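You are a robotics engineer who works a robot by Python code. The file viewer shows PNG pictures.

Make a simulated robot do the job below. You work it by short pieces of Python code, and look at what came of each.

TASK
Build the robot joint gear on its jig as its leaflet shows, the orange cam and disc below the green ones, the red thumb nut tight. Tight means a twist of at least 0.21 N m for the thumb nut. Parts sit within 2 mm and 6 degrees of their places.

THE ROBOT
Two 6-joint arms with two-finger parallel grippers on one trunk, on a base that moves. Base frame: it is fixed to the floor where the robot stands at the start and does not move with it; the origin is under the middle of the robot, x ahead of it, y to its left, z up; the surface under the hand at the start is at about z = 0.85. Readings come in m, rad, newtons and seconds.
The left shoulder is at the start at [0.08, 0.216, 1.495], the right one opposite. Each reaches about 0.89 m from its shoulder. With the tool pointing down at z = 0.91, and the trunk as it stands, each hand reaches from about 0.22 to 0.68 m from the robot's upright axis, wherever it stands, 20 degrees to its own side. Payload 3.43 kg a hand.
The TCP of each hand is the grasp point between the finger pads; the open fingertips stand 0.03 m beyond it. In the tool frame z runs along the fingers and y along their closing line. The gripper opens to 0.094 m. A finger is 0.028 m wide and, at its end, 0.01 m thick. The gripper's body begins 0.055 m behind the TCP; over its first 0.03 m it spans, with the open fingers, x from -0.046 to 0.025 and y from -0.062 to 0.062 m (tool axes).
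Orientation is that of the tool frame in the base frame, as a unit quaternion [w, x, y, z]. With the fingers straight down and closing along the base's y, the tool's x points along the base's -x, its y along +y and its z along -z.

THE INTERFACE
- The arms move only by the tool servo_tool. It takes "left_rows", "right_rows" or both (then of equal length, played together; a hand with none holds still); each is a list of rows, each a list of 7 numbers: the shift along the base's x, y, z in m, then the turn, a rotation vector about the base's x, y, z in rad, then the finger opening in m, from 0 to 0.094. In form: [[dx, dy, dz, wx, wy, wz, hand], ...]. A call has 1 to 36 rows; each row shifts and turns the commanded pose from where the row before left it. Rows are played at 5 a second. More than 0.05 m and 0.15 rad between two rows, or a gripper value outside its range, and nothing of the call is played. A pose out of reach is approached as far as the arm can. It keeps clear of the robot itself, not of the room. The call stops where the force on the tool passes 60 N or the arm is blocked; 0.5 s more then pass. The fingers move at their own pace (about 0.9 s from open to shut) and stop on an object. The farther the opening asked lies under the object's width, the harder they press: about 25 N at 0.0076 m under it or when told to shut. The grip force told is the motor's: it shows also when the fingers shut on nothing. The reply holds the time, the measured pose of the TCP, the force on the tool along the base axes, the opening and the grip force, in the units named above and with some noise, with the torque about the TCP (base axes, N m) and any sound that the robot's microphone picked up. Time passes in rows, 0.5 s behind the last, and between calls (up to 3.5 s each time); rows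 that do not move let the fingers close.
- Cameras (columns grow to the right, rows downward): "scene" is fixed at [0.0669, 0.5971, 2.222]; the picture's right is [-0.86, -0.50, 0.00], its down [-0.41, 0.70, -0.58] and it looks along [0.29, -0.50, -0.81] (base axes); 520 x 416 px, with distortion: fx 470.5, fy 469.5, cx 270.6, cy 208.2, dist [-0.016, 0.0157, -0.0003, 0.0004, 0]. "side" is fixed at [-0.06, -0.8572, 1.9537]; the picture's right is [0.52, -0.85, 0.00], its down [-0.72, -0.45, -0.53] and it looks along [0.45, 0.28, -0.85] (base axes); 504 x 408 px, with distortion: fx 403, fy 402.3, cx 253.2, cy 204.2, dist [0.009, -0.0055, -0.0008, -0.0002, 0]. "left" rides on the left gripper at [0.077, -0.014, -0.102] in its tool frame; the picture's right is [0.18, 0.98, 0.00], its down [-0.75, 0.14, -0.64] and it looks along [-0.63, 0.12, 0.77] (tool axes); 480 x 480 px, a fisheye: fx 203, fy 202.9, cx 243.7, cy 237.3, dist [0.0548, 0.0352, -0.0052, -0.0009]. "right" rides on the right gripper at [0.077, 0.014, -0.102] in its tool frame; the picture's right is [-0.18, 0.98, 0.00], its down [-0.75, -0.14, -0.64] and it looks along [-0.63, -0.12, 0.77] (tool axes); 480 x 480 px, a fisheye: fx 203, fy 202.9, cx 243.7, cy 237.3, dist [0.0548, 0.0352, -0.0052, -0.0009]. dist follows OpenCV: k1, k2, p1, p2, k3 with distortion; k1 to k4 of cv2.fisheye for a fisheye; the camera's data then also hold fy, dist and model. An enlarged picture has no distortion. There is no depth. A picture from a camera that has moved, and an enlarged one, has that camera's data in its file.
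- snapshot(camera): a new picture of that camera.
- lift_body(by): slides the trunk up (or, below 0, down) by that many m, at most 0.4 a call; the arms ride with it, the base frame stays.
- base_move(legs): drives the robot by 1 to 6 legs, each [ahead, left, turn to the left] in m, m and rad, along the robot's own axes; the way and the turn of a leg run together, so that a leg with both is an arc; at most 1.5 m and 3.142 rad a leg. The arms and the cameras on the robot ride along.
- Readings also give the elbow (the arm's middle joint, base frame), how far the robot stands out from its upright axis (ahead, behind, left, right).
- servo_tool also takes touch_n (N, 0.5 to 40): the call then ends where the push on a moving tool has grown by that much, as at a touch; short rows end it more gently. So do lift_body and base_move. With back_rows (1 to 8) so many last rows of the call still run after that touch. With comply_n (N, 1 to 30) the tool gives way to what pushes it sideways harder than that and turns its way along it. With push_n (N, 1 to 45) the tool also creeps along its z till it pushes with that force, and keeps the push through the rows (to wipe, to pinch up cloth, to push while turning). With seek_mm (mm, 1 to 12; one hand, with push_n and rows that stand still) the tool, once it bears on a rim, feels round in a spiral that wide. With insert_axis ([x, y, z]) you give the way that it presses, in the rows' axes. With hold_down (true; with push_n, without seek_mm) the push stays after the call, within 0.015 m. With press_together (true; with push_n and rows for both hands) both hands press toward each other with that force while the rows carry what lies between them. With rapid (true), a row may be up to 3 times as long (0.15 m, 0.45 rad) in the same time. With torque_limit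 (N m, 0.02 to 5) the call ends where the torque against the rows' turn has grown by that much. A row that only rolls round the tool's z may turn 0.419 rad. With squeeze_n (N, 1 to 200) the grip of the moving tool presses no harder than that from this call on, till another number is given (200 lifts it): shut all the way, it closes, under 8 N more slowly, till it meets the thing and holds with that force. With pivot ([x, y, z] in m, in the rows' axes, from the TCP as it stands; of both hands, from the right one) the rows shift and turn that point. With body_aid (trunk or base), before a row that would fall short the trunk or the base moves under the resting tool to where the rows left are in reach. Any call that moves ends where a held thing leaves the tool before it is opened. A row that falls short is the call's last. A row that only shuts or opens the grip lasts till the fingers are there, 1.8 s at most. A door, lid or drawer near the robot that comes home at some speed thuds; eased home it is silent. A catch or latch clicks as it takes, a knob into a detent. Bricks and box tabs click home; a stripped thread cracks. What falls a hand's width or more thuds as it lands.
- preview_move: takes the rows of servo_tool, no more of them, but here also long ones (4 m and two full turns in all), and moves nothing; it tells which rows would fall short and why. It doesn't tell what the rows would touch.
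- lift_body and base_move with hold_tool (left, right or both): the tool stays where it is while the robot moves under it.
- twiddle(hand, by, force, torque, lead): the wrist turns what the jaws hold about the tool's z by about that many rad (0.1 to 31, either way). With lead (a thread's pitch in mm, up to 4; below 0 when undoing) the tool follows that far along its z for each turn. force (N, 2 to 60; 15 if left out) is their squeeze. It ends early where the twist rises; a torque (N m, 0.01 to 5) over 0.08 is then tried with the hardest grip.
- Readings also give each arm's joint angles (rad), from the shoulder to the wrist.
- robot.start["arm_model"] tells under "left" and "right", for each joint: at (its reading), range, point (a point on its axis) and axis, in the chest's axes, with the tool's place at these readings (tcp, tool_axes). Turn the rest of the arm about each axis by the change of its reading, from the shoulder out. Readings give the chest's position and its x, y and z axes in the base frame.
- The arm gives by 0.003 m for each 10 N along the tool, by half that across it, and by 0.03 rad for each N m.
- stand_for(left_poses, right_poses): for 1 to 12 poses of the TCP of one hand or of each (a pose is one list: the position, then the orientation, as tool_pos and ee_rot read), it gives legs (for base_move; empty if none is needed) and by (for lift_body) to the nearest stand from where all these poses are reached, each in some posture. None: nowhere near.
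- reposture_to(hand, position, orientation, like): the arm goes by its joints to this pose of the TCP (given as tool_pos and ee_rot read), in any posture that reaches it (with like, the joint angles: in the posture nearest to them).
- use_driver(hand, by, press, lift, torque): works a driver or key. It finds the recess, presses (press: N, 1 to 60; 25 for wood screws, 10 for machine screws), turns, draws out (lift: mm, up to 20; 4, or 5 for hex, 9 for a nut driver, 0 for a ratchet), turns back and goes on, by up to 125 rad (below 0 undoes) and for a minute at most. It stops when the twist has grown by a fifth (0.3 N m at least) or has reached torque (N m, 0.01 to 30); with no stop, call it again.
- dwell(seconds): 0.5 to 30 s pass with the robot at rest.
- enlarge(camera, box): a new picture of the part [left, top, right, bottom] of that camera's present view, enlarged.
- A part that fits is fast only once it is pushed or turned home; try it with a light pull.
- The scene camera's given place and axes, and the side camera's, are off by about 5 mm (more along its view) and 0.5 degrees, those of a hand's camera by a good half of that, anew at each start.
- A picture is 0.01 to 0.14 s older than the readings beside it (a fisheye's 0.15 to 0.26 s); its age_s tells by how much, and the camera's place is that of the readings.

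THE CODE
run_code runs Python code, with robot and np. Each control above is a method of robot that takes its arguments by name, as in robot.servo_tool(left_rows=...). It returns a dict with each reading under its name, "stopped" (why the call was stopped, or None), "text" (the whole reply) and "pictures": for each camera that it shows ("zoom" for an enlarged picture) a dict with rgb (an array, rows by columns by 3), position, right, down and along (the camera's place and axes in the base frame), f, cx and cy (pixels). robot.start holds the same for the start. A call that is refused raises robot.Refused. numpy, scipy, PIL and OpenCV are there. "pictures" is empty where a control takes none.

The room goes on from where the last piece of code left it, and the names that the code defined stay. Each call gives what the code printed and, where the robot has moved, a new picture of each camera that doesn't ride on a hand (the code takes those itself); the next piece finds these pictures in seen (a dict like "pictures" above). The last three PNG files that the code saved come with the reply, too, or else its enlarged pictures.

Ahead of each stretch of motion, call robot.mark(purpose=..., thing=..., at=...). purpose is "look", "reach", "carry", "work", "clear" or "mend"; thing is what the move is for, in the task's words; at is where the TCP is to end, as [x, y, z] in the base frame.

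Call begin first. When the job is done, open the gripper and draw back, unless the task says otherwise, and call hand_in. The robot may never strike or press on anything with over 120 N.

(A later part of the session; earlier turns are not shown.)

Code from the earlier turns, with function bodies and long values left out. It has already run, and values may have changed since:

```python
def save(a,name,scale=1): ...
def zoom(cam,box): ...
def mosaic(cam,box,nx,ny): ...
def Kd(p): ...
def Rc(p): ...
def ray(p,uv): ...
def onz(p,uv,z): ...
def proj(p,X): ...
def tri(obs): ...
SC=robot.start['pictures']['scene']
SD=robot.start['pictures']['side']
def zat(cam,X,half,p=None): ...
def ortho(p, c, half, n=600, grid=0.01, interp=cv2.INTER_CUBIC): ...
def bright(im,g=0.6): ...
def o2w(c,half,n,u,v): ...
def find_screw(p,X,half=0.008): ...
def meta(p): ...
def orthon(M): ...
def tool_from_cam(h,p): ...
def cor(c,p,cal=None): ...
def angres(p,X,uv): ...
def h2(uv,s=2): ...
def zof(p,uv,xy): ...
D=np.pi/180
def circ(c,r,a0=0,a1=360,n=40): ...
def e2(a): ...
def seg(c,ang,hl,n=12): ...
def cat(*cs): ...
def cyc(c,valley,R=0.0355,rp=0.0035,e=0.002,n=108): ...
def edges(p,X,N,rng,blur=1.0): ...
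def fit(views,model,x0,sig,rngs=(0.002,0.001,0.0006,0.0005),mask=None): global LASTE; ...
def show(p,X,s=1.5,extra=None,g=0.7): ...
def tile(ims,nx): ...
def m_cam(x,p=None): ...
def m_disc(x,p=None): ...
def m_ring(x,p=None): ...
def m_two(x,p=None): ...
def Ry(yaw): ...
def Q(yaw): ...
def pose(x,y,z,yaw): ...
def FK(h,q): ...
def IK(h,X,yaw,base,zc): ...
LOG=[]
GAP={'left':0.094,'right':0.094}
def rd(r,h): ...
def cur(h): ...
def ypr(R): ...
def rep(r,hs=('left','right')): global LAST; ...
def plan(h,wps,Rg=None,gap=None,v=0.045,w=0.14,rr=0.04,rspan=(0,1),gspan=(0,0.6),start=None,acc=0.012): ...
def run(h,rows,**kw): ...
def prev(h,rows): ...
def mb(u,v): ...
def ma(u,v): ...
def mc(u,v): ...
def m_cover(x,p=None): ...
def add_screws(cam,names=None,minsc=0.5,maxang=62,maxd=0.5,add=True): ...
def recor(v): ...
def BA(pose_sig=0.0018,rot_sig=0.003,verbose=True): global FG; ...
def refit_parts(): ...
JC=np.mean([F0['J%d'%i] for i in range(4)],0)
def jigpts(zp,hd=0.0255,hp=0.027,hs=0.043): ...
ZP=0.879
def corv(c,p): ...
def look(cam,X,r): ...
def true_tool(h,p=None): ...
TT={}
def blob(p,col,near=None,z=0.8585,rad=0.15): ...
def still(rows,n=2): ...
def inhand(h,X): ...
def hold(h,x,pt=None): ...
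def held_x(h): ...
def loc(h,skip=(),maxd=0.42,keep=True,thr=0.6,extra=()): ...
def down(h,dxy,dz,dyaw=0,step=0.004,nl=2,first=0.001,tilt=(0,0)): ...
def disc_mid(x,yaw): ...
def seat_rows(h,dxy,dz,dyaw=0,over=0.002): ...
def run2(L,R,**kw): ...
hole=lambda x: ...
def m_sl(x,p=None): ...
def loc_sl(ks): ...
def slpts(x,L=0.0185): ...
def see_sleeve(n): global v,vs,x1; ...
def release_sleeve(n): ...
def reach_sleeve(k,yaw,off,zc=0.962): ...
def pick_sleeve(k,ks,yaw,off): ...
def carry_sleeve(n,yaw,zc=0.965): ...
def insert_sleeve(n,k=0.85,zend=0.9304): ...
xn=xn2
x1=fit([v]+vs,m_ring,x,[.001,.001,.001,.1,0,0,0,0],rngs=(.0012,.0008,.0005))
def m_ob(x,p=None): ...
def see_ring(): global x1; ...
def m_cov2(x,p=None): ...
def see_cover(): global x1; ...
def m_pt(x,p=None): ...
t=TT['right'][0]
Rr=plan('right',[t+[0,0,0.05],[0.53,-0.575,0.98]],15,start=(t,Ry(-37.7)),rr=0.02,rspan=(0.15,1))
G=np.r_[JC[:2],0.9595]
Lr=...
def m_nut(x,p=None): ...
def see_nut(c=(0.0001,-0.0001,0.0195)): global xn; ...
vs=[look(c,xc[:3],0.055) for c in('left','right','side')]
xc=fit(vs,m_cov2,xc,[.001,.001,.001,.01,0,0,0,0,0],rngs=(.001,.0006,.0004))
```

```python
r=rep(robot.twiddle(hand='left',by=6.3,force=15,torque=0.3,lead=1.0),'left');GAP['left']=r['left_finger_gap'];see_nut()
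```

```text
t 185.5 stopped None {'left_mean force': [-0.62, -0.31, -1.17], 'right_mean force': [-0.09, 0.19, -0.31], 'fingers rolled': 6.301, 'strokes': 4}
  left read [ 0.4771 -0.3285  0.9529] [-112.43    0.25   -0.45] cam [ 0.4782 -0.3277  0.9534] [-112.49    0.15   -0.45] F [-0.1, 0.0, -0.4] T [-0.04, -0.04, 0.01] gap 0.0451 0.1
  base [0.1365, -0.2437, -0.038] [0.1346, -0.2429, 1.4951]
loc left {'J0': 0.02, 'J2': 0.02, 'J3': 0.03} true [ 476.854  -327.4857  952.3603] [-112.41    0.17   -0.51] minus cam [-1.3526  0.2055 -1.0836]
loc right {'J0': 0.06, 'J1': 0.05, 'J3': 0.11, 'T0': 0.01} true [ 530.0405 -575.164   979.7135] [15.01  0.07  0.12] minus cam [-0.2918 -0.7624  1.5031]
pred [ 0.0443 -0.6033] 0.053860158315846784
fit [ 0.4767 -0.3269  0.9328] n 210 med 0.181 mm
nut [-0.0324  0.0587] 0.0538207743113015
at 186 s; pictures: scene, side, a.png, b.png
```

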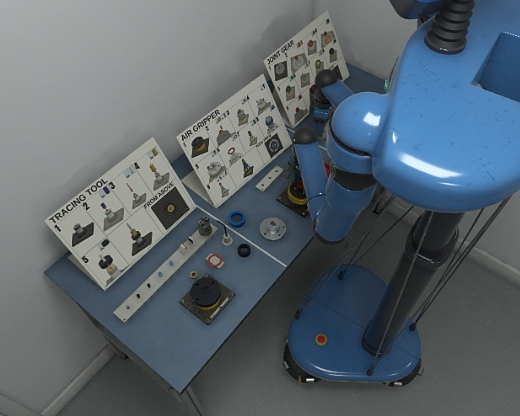

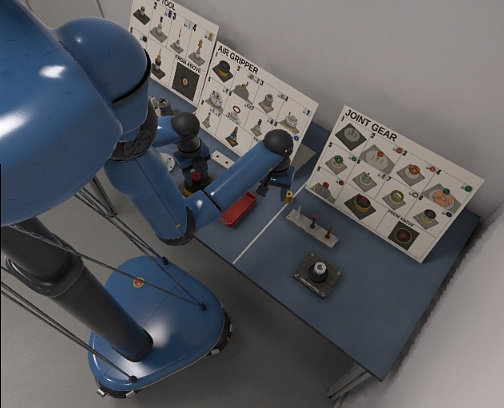

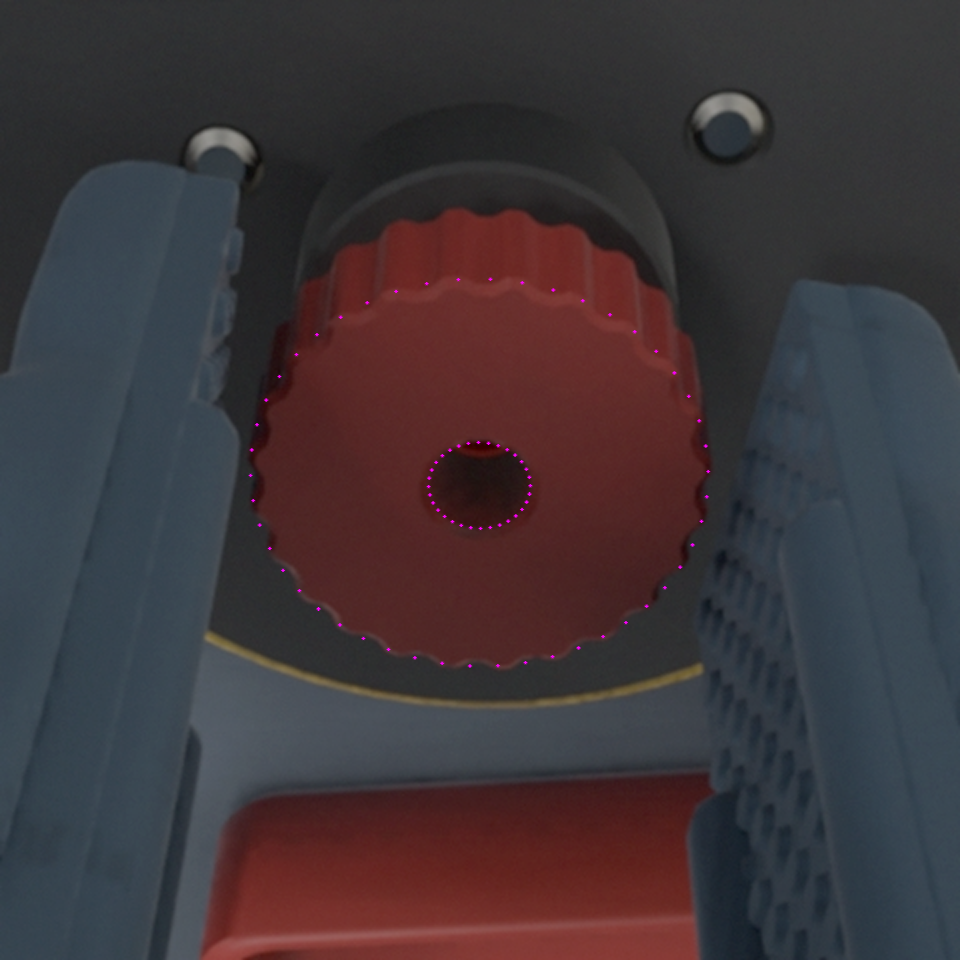

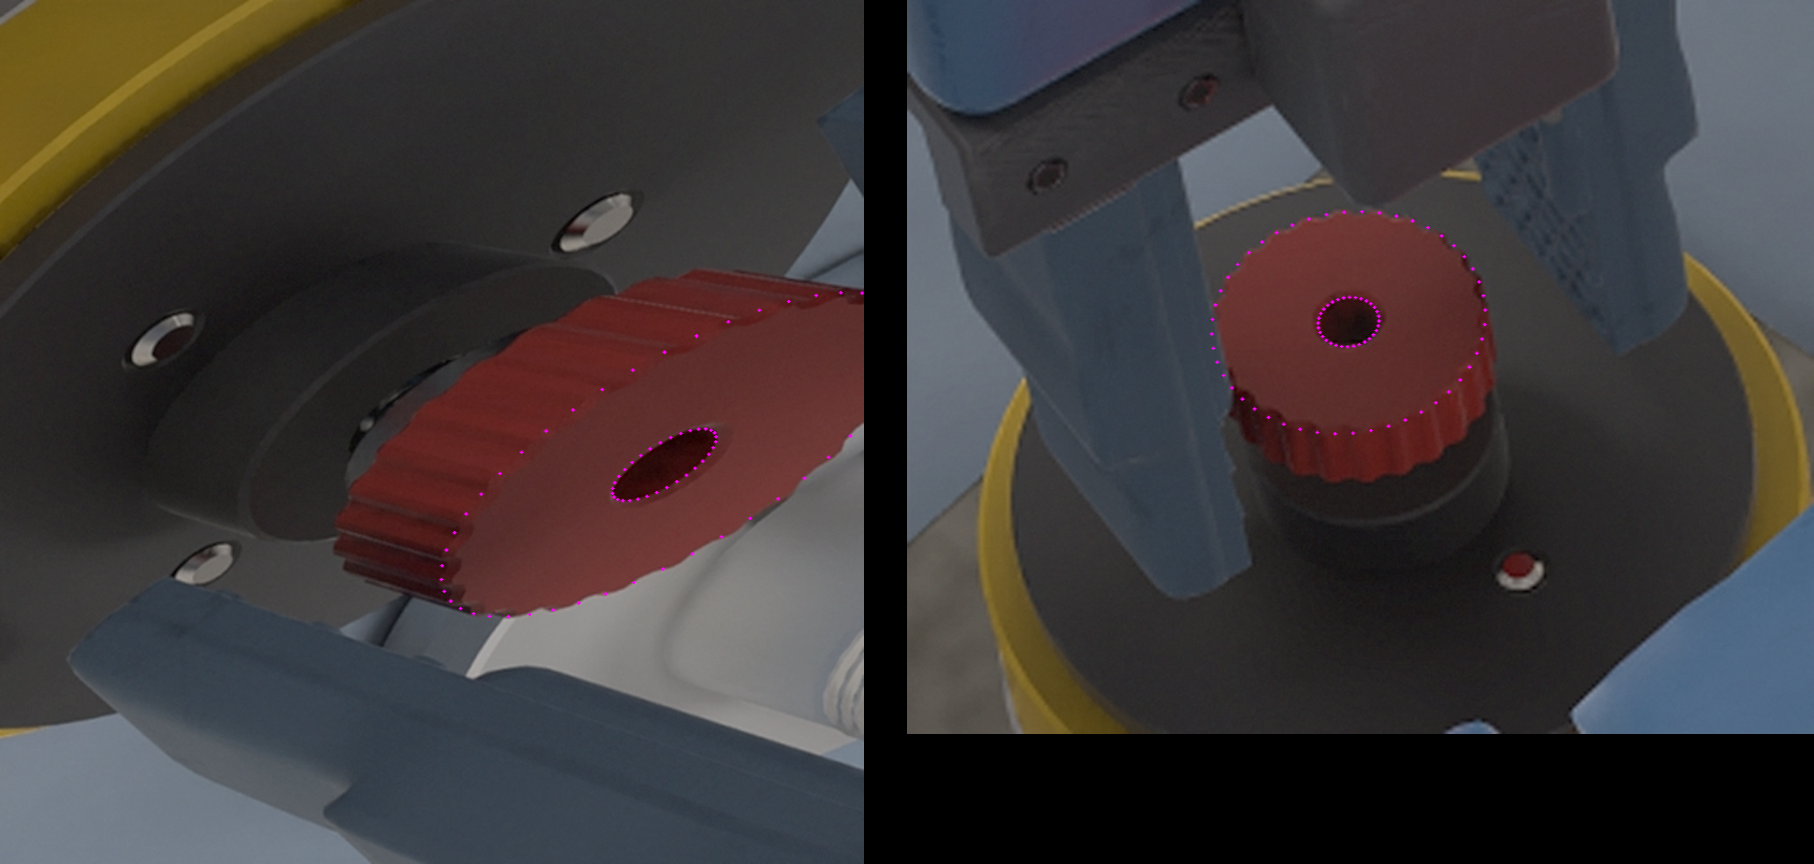

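```python
r=rep(robot.twiddle(hand='left',by=25,force=15,torque=0.3,lead=1.0),'left');GAP['left']=r['left_finger_gap'];print(r['text'][-400:]);see_nut()
```

```text
t 237.4 stopped it turns too hard, or the strokes slip, at about 0.24 N m {'left_mean force': [-0.2, 0.24, 0.4], 'right_mean force': [0.01, -0.14, 0.0], 'fingers rolled': 17.558, 'strokes': 9}
  left read [ 0.4778 -0.3276  0.9494] [-54.     0.01  -1.28] cam [ 0.4795 -0.3272  0.9504] [-53.89  -0.09  -1.32] F [0.5, 0.6, 0.6] T [-0.02, 0.02, 0.02] gap 0.0451 0.1
  base [0.1365, -0.2437, -0.038] [0.1346, -0.2429, 1.4951]
elbow: [0.2307, -0.4724, 1.1329]
trunk travel left (down, up): [-0.827, 0.013]
robot x, y, heading: [0.1365, -0.2437, -0.038]
stands out: [0.459, 0.405, 0.371, 0.374]
chest position: [0.1346, -0.2429, 1.4951]
chest axes: [[0.9992, -0.0411, -0.0002], [0.0411, 0.9992, 0.0001], [0.0002, -0.0001, 1.0]]
fingers rolled: 17.558
strokes: 9
stopped: it turns too hard, or the strokes slip, at about 0.24 N m
loc left {'J0': 0.02, 'J1': 0.01, 'J2': 0.0, 'J3': 0.01} true [ 477.1738 -326.9396  949.3335] [-54.12  -0.14  -1.27] minus cam [-2.2764  0.2536 -1.0278]
loc right {'J0': 0.07, 'J1': 0.06, 'J3': 0.15, 'T0': 0.02} true [ 529.9608 -575.2377  979.6586] [15.    0.06  0.13] minus cam [-0.3566 -0.8471  1.459 ]
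pred [ 0.3821 -0.4246] 0.05083758551228912
fit [ 0.4766 -0.3269  0.93  ] n 153 med 0.182 mm
nut [-0.0871 -0.0178] 0.0510036238413345
at 237 s; pictures: scene, side, a.png, b.png
```

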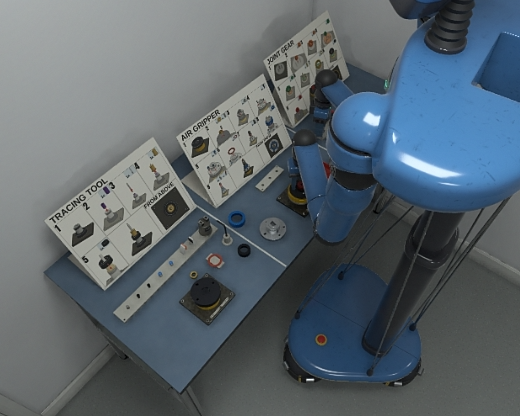

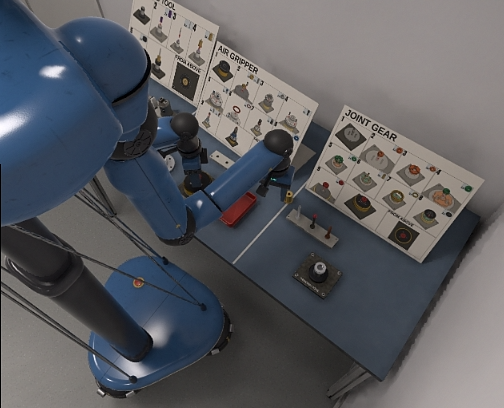

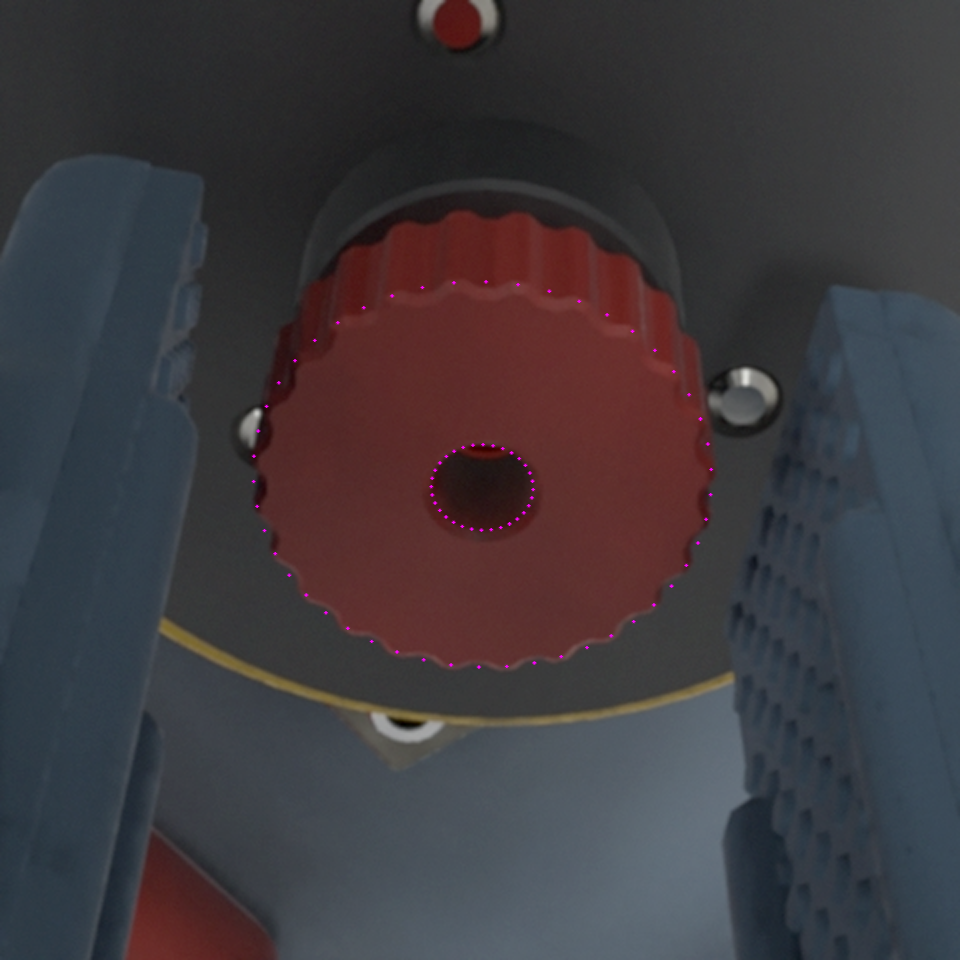

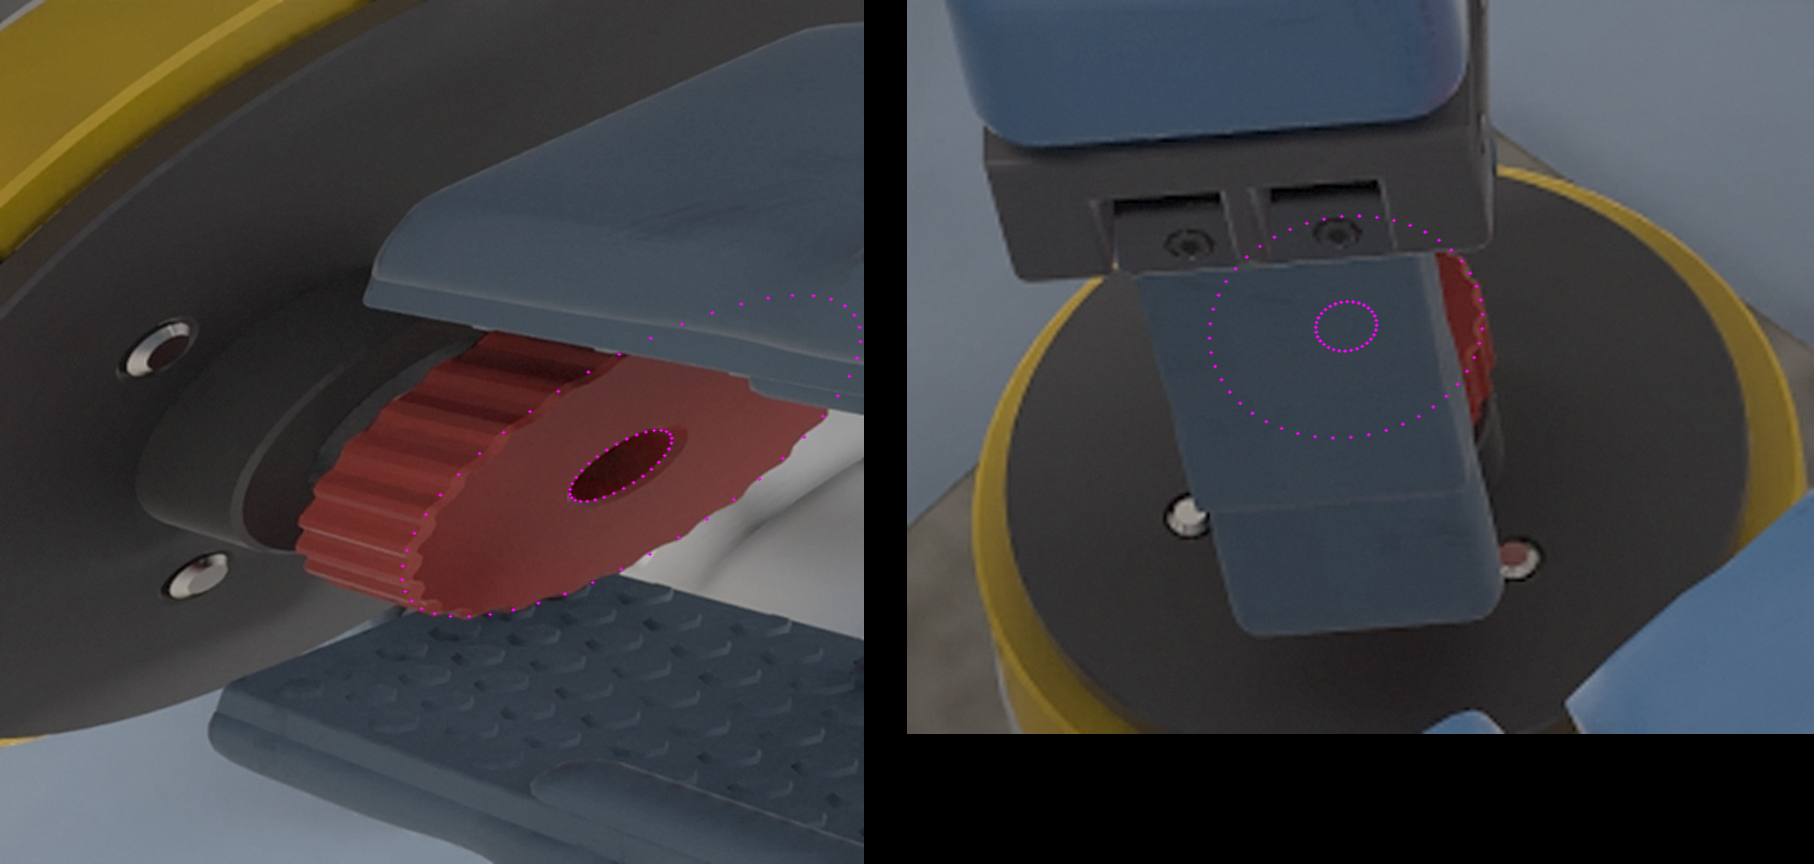

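```python
def knurl():
    v=look('left',xn,0.025);yaw=ypr(TT['left'][1])[0];out=[]
    for a0 in(yaw-45,):
        X,N=circ(xn,0.0147,a0,a0+90,181);uv,ok=edges(v,X,N,0.001);Y=onz(v,uv,xn[2]);rr=np.linalg.norm((Y-xn)[:,:2],axis=1);th=np.arctan2(N[:,1],N[:,0])
        best=[]
        for m in range(18,32):
            A=np.c_[np.cos(m*th),np.sin(m*th),np.cos(th),np.sin(th),np.ones(len(th))][ok];c=np.linalg.lstsq(A,rr[ok],rcond=None)[0];best.append((np.hypot(*c[:2])*1000,m,np.arctan2(c[1],c[0])/m/D))
        print('knurl',max(best),[b for b in best if b[1]==24])
knurl()
t,R=TT['left'];rv=(Ry(ypr(R)[0])*R.inv()).as_rotvec()*0.85;d=np.r_[JC[:2]-t[:2],0]*0.7
r=run('left',[[*map(float,d),*map(float,rv),0.04],[0,0,0,0,0,0,0.04],[0,0,0,0,0,0,0.0],[0,0,0,0,0,0,0.0]],squeeze_n=200)
r=run('left',[[0,0,0,0,0,-0.015,0.0]]*14,torque_limit=0.3);print(r['text'][-300:])
see_nut();knurl()
```

```text
knurl (np.float64(0.33822324608560306), 24, np.float64(-7.234527785624251)) [(np.float64(0.33822324608560306), 24, np.float64(-7.234527785624251))]
t 238.7 stopped None {'left_mean force': [-0.41, 0.07, 0.12], 'right_mean force': [0.1, -0.13, 0.31], "left joints allow a turn about the tool's z of": [2.793, -2.967]}
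  left read [ 0.4774 -0.3275  0.9494] [-54.1    0.05  -0.1 ] cam [ 0.4774 -0.3262  0.95  ] [-53.97   0.05  -0.09] F [-0.9, -0.4, -0.6] T [-0.04, 0.0, 0.0] gap 0.0283 25.0
  base [0.1365, -0.2437, -0.038] [0.1344, -0.2428, 1.4951]
t 244.7 stopped None {"left joints allow a turn about the tool's z of": [2.618, -3.142]}
  left read [ 0.4773 -0.3276  0.9494] [-65.66  -0.13  -0.22] cam [ 0.4769 -0.3275  0.9497] [-65.52  -0.14  -0.27] F [-0.9, -0.3, -2.0] T [-0.02, -0.01, 0.25] gap 0.0283 24.4
  base [0.1365, -0.2437, -0.038] [0.1349, -0.2422, 1.4957]
 the tool's z of: [2.618, -3.142]
trunk travel left (down, up): [-0.827, 0.013]
robot x, y, heading: [0.1365, -0.2437, -0.038]
stands out: [0.459, 0.405, 0.371, 0.374]
chest position: [0.1349, -0.2422, 1.4957]
chest axes: [[0.9992, -0.0412, -0.0004], [0.0412, 0.9992, 0.0002], [0.0004, -0.0002, 1.0]]
loc left {'J0': 0.01, 'J1': 0.01, 'J2': 0.01, 'J3': 0.01} true [ 476.8998 -327.276   949.1145] [-65.49  -0.07  -0.11] minus cam [ 0.0045  0.1765 -0.5955]
loc right {'J0': 0.07, 'J1': 0.06, 'J3': 0.12, 'T0': 0.02} true [ 530.0519 -575.2636  979.6101] [15.01  0.07  0.14] minus cam [-0.3475 -0.7729  1.5243]
pred [ 0.0937 -0.3396] 0.05061430804582756
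fit [ 0.4767 -0.327   0.9301] n 145 med 0.111 mm
nut [-0.0213 -0.1111] 0.051109409750163204
knurl (np.float64(0.3175453763488464), 24, np.float64(-2.6209847382029503)) [(np.float64(0.3175453763488464), 24, np.float64(-2.6209847382029503))]
at 245 s; pictures: scene, side, a.png, b.png
```

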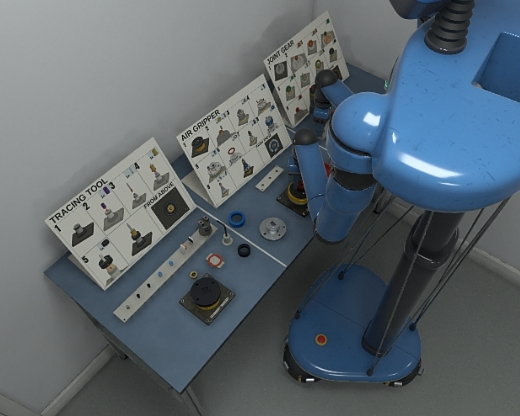

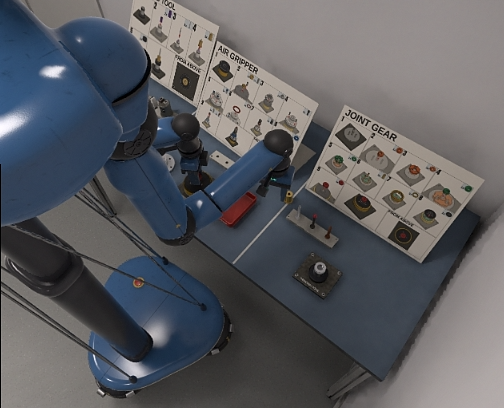

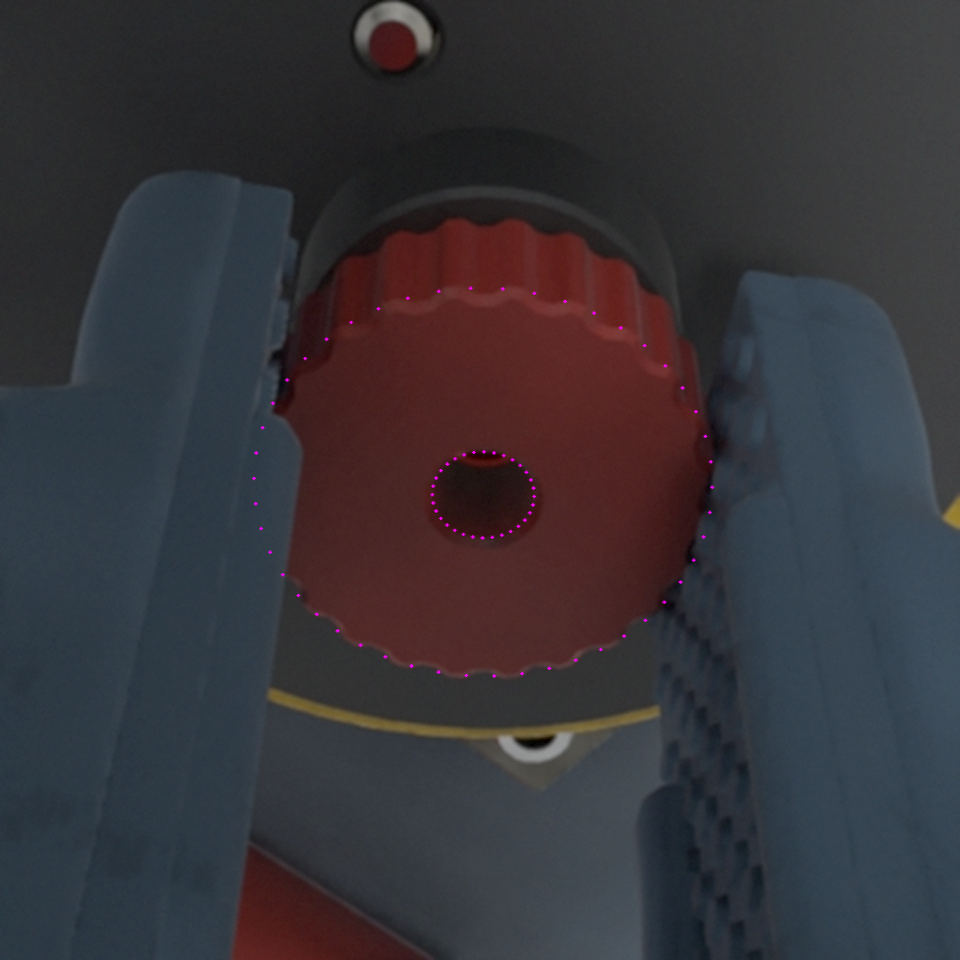

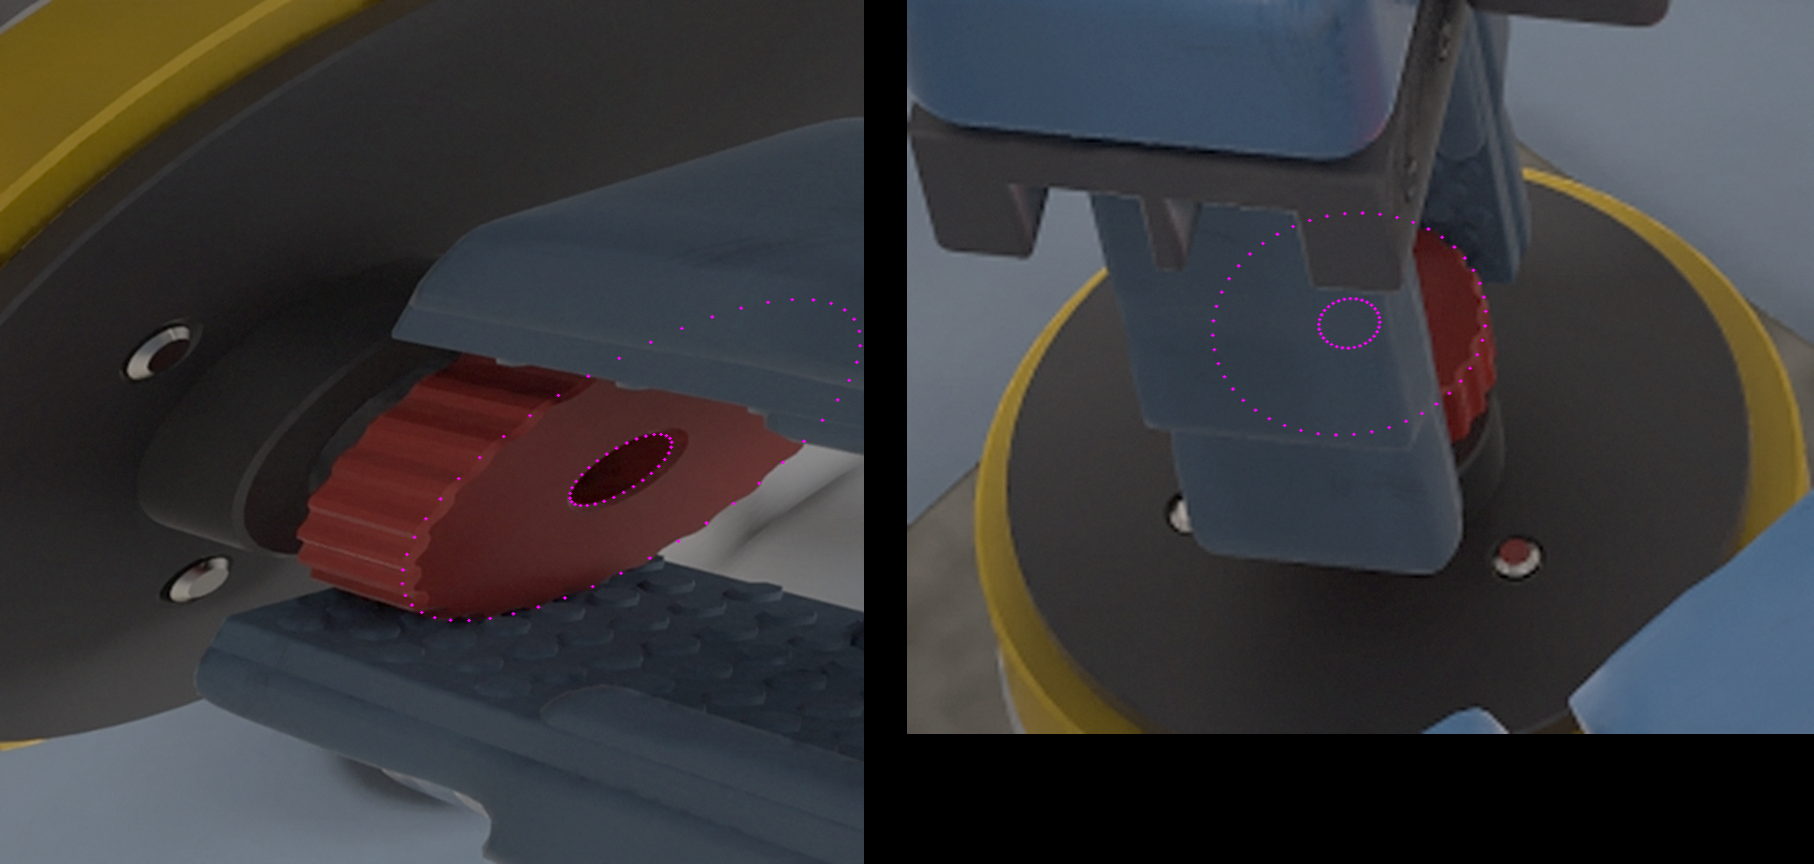

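```python
r=run('left',[[0,0,0,0,0,-0.015,0.0]]*10,torque_limit=0.08);print(r['text'][-200:])
see_nut();knurl()
```

```text
t 247.6 stopped None {"left joints allow a turn about the tool's z of": [2.443, -3.316]}
  left read [ 0.4774 -0.3278  0.9494] [-73.99   0.07  -0.09] cam [ 0.4769 -0.3267  0.9501] [-73.74   0.02   0.04] F [-1.1, 0.2, -3.4] T [-0.03, 0.01, 0.29] gap 0.0283 24.8
  base [0.1365, -0.2437, -0.038] [0.1348, -0.2421, 1.4958]
 [0.1365, -0.2437, -0.038]
stands out: [0.459, 0.405, 0.371, 0.374]
chest position: [0.1348, -0.2421, 1.4958]
chest axes: [[0.9992, -0.0412, -0.0003], [0.0412, 0.9992, 0.0001], [0.0003, -0.0001, 1.0]]
loc left {'J0': 0.13, 'J1': 0.05, 'J2': 0.0, 'J3': 0.05} true [ 477.5994 -328.1046  949.0687] [-73.58   0.45   0.53] minus cam [ 0.7364 -1.3692 -1.0743]
loc right {'J0': 0.06, 'J1': 0.05, 'J3': 0.11, 'T0': 0.01} true [ 530.0762 -575.2788  979.6135] [15.    0.07  0.13] minus cam [-0.2411 -0.8882  1.4138]
pred [ 0.624  -0.9299] 0.05057171940092664
fit [ 0.4773 -0.3278  0.9295] n 119 med 0.138 mm
nut [ 0.6318 -0.8543] 0.050501398724260294
knurl (np.float64(0.331985385756179), 24, np.float64(4.830784082903325)) [(np.float64(0.331985385756179), 24, np.float64(4.830784082903325))]
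at 248 s; pictures: scene, side, a.png, b.png
```

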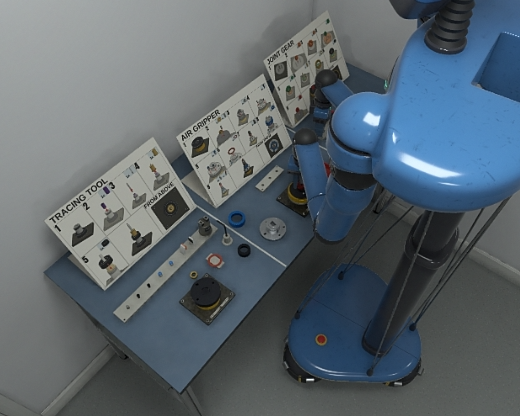

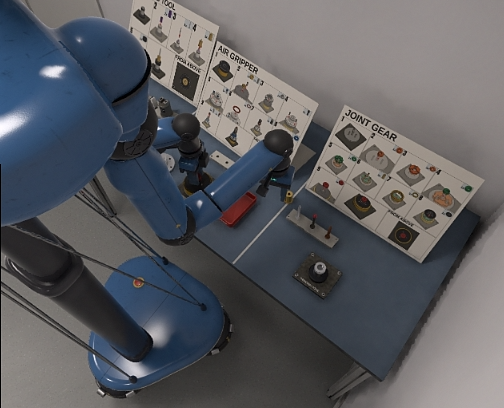

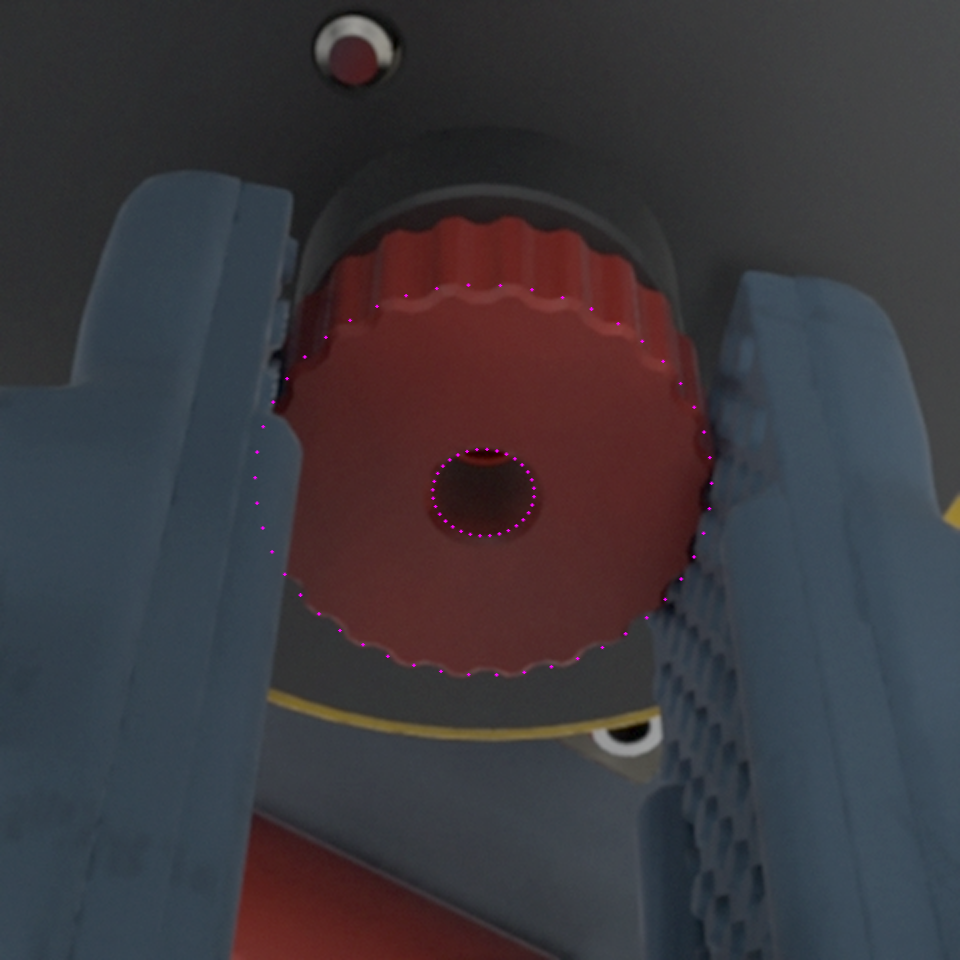

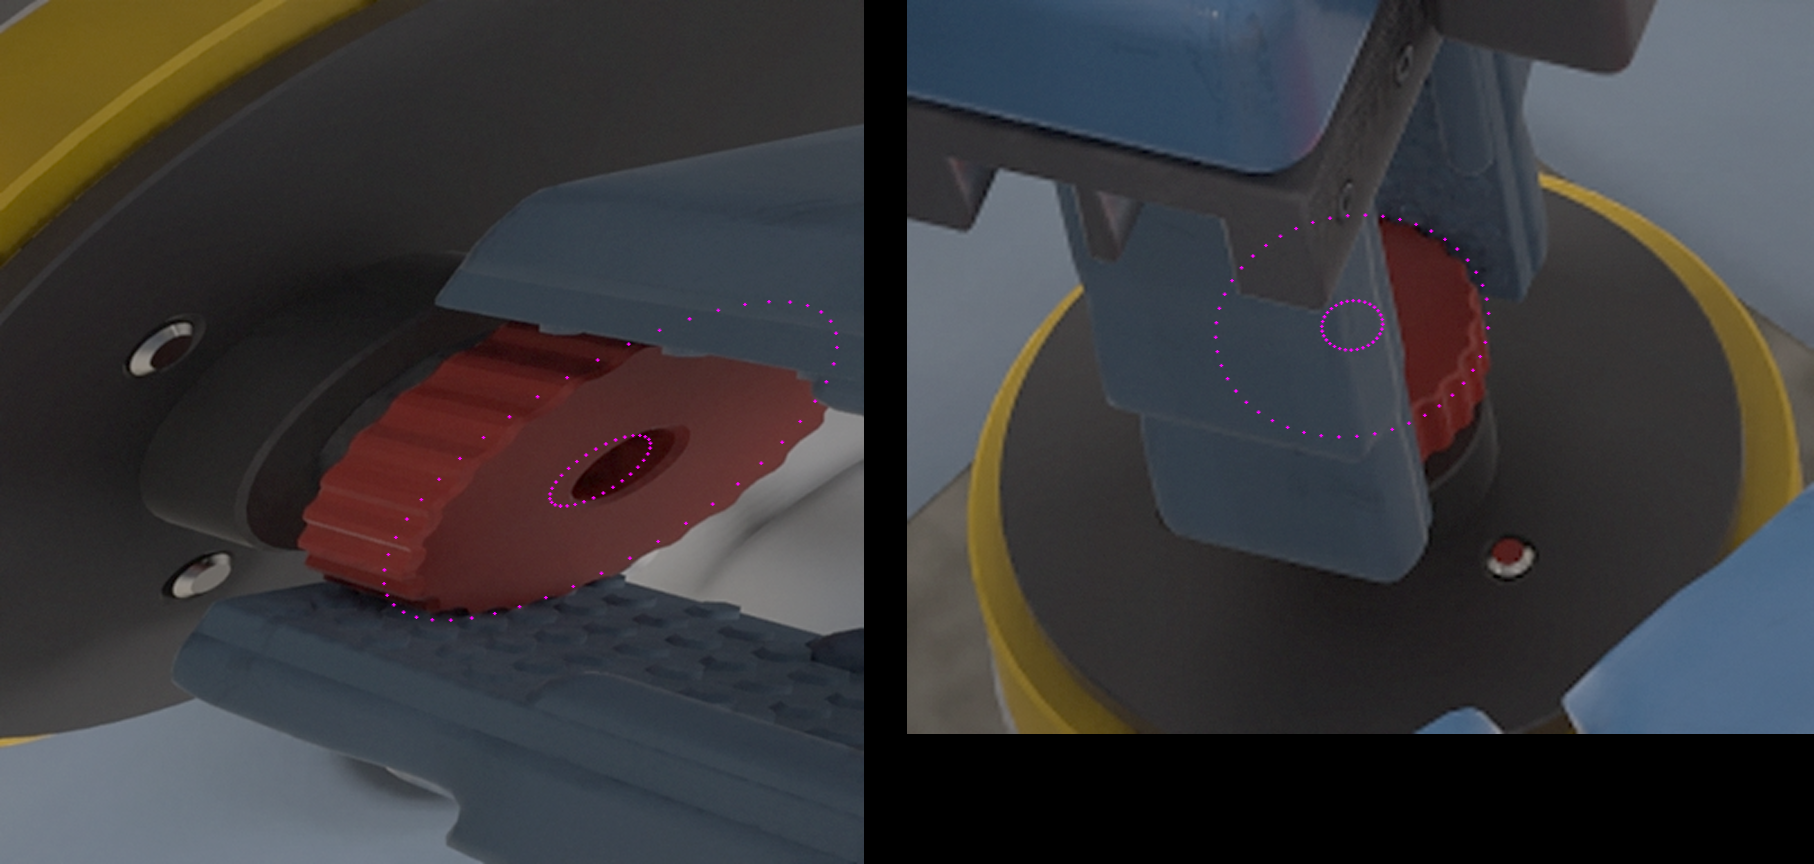

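```python
t=TT['left'][0]
robot.mark(purpose='clear',thing='red thumb nut',at=[0.50,-0.05,1.0])
robot.servo_tool(left_rows=[[0,0,0,0,0,0,0.055]]);GAP['left']=0.055
rows=plan('left',[t+[0,0,0.05],[0.50,-0.05,1.0]],None,start=TT['left'],rr=0.02,v=0.04,acc=0.01)
assert 'every row' in prev('left',rows)
r=run('left',rows);loc('right',keep=False)
vs=[look(c,[*JC[:2],0.903],0.065) for c in('scene','side')]
xr=fit(vs,lambda x,p:circ(x,0.046,n=90),[*JC[:2],ZP+0.0194],[.002,.002,.002],rngs=(.001,.0006))
xc=fit(vs,lambda x,p:circ(x,0.041,n=90),[*JC[:2],ZP+0.025],[.002,.002,.002],rngs=(.001,.0006))
xn=fit(vs,m_nut,[*JC[:2],ZP+0.051],[.002,.002,.002],rngs=(.001,.0006))
for n,x in(('ring',xr),('cover',xc),('nut',xn)): print(n,(x-JC)[:2]*1000,(x[2]-ZP)*1000)
save(tile([show(w,None,1.8) for w in vs],2),'a.png')
now=[robot.snapshot(camera=c)['pictures'][c]['rgb'] for c in('scene','side')]
save(tile([SC['rgb'],SD['rgb']]+now,2),'b.png',1.7)
print([ (l['clock'],k,v) for l in LOG for k,v in l.items() if 'sound' in k or 'heard' in k])
```

```text
13 rows: every row is in reach
t 252.1 stopped None {"left joints allow a turn about the tool's z of": [1.745, -4.189]}
  left read [ 0.5015 -0.0477  1.0003] [-74.72   0.21  -0.27] cam [ 0.4995 -0.0477  1.0012] [-74.81   0.1   -0.27] F [0.6, 0.7, -0.4] T [0.03, -0.03, -0.02] gap 0.0553 0.1
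  base [0.1365, -0.2437, -0.038] [0.1346, -0.242, 1.4958]
loc right {'J0': 0.06, 'J1': 0.05, 'J3': 0.1, 'T0': 0.01} true [ 530.0229 -575.1814  979.6178] [15.01  0.07  0.14] minus cam [-0.2022 -0.7798  1.4129]
fit [ 0.477  -0.3276  0.8982] n 154 med 0.051 mm
fit [ 0.4768 -0.327   0.9038] n 154 med 0.032 mm
fit [ 0.4767 -0.3269  0.9299] n 162 med 0.047 mm
ring [ 0.2817 -0.6801] 19.184969143644203
cover [ 0.0936 -0.0443] 24.77660188423192
nut [-0.0161 -0.0128] 50.882437431997715
[]
at 252 s; pictures: scene, side, a.png, b.png
```

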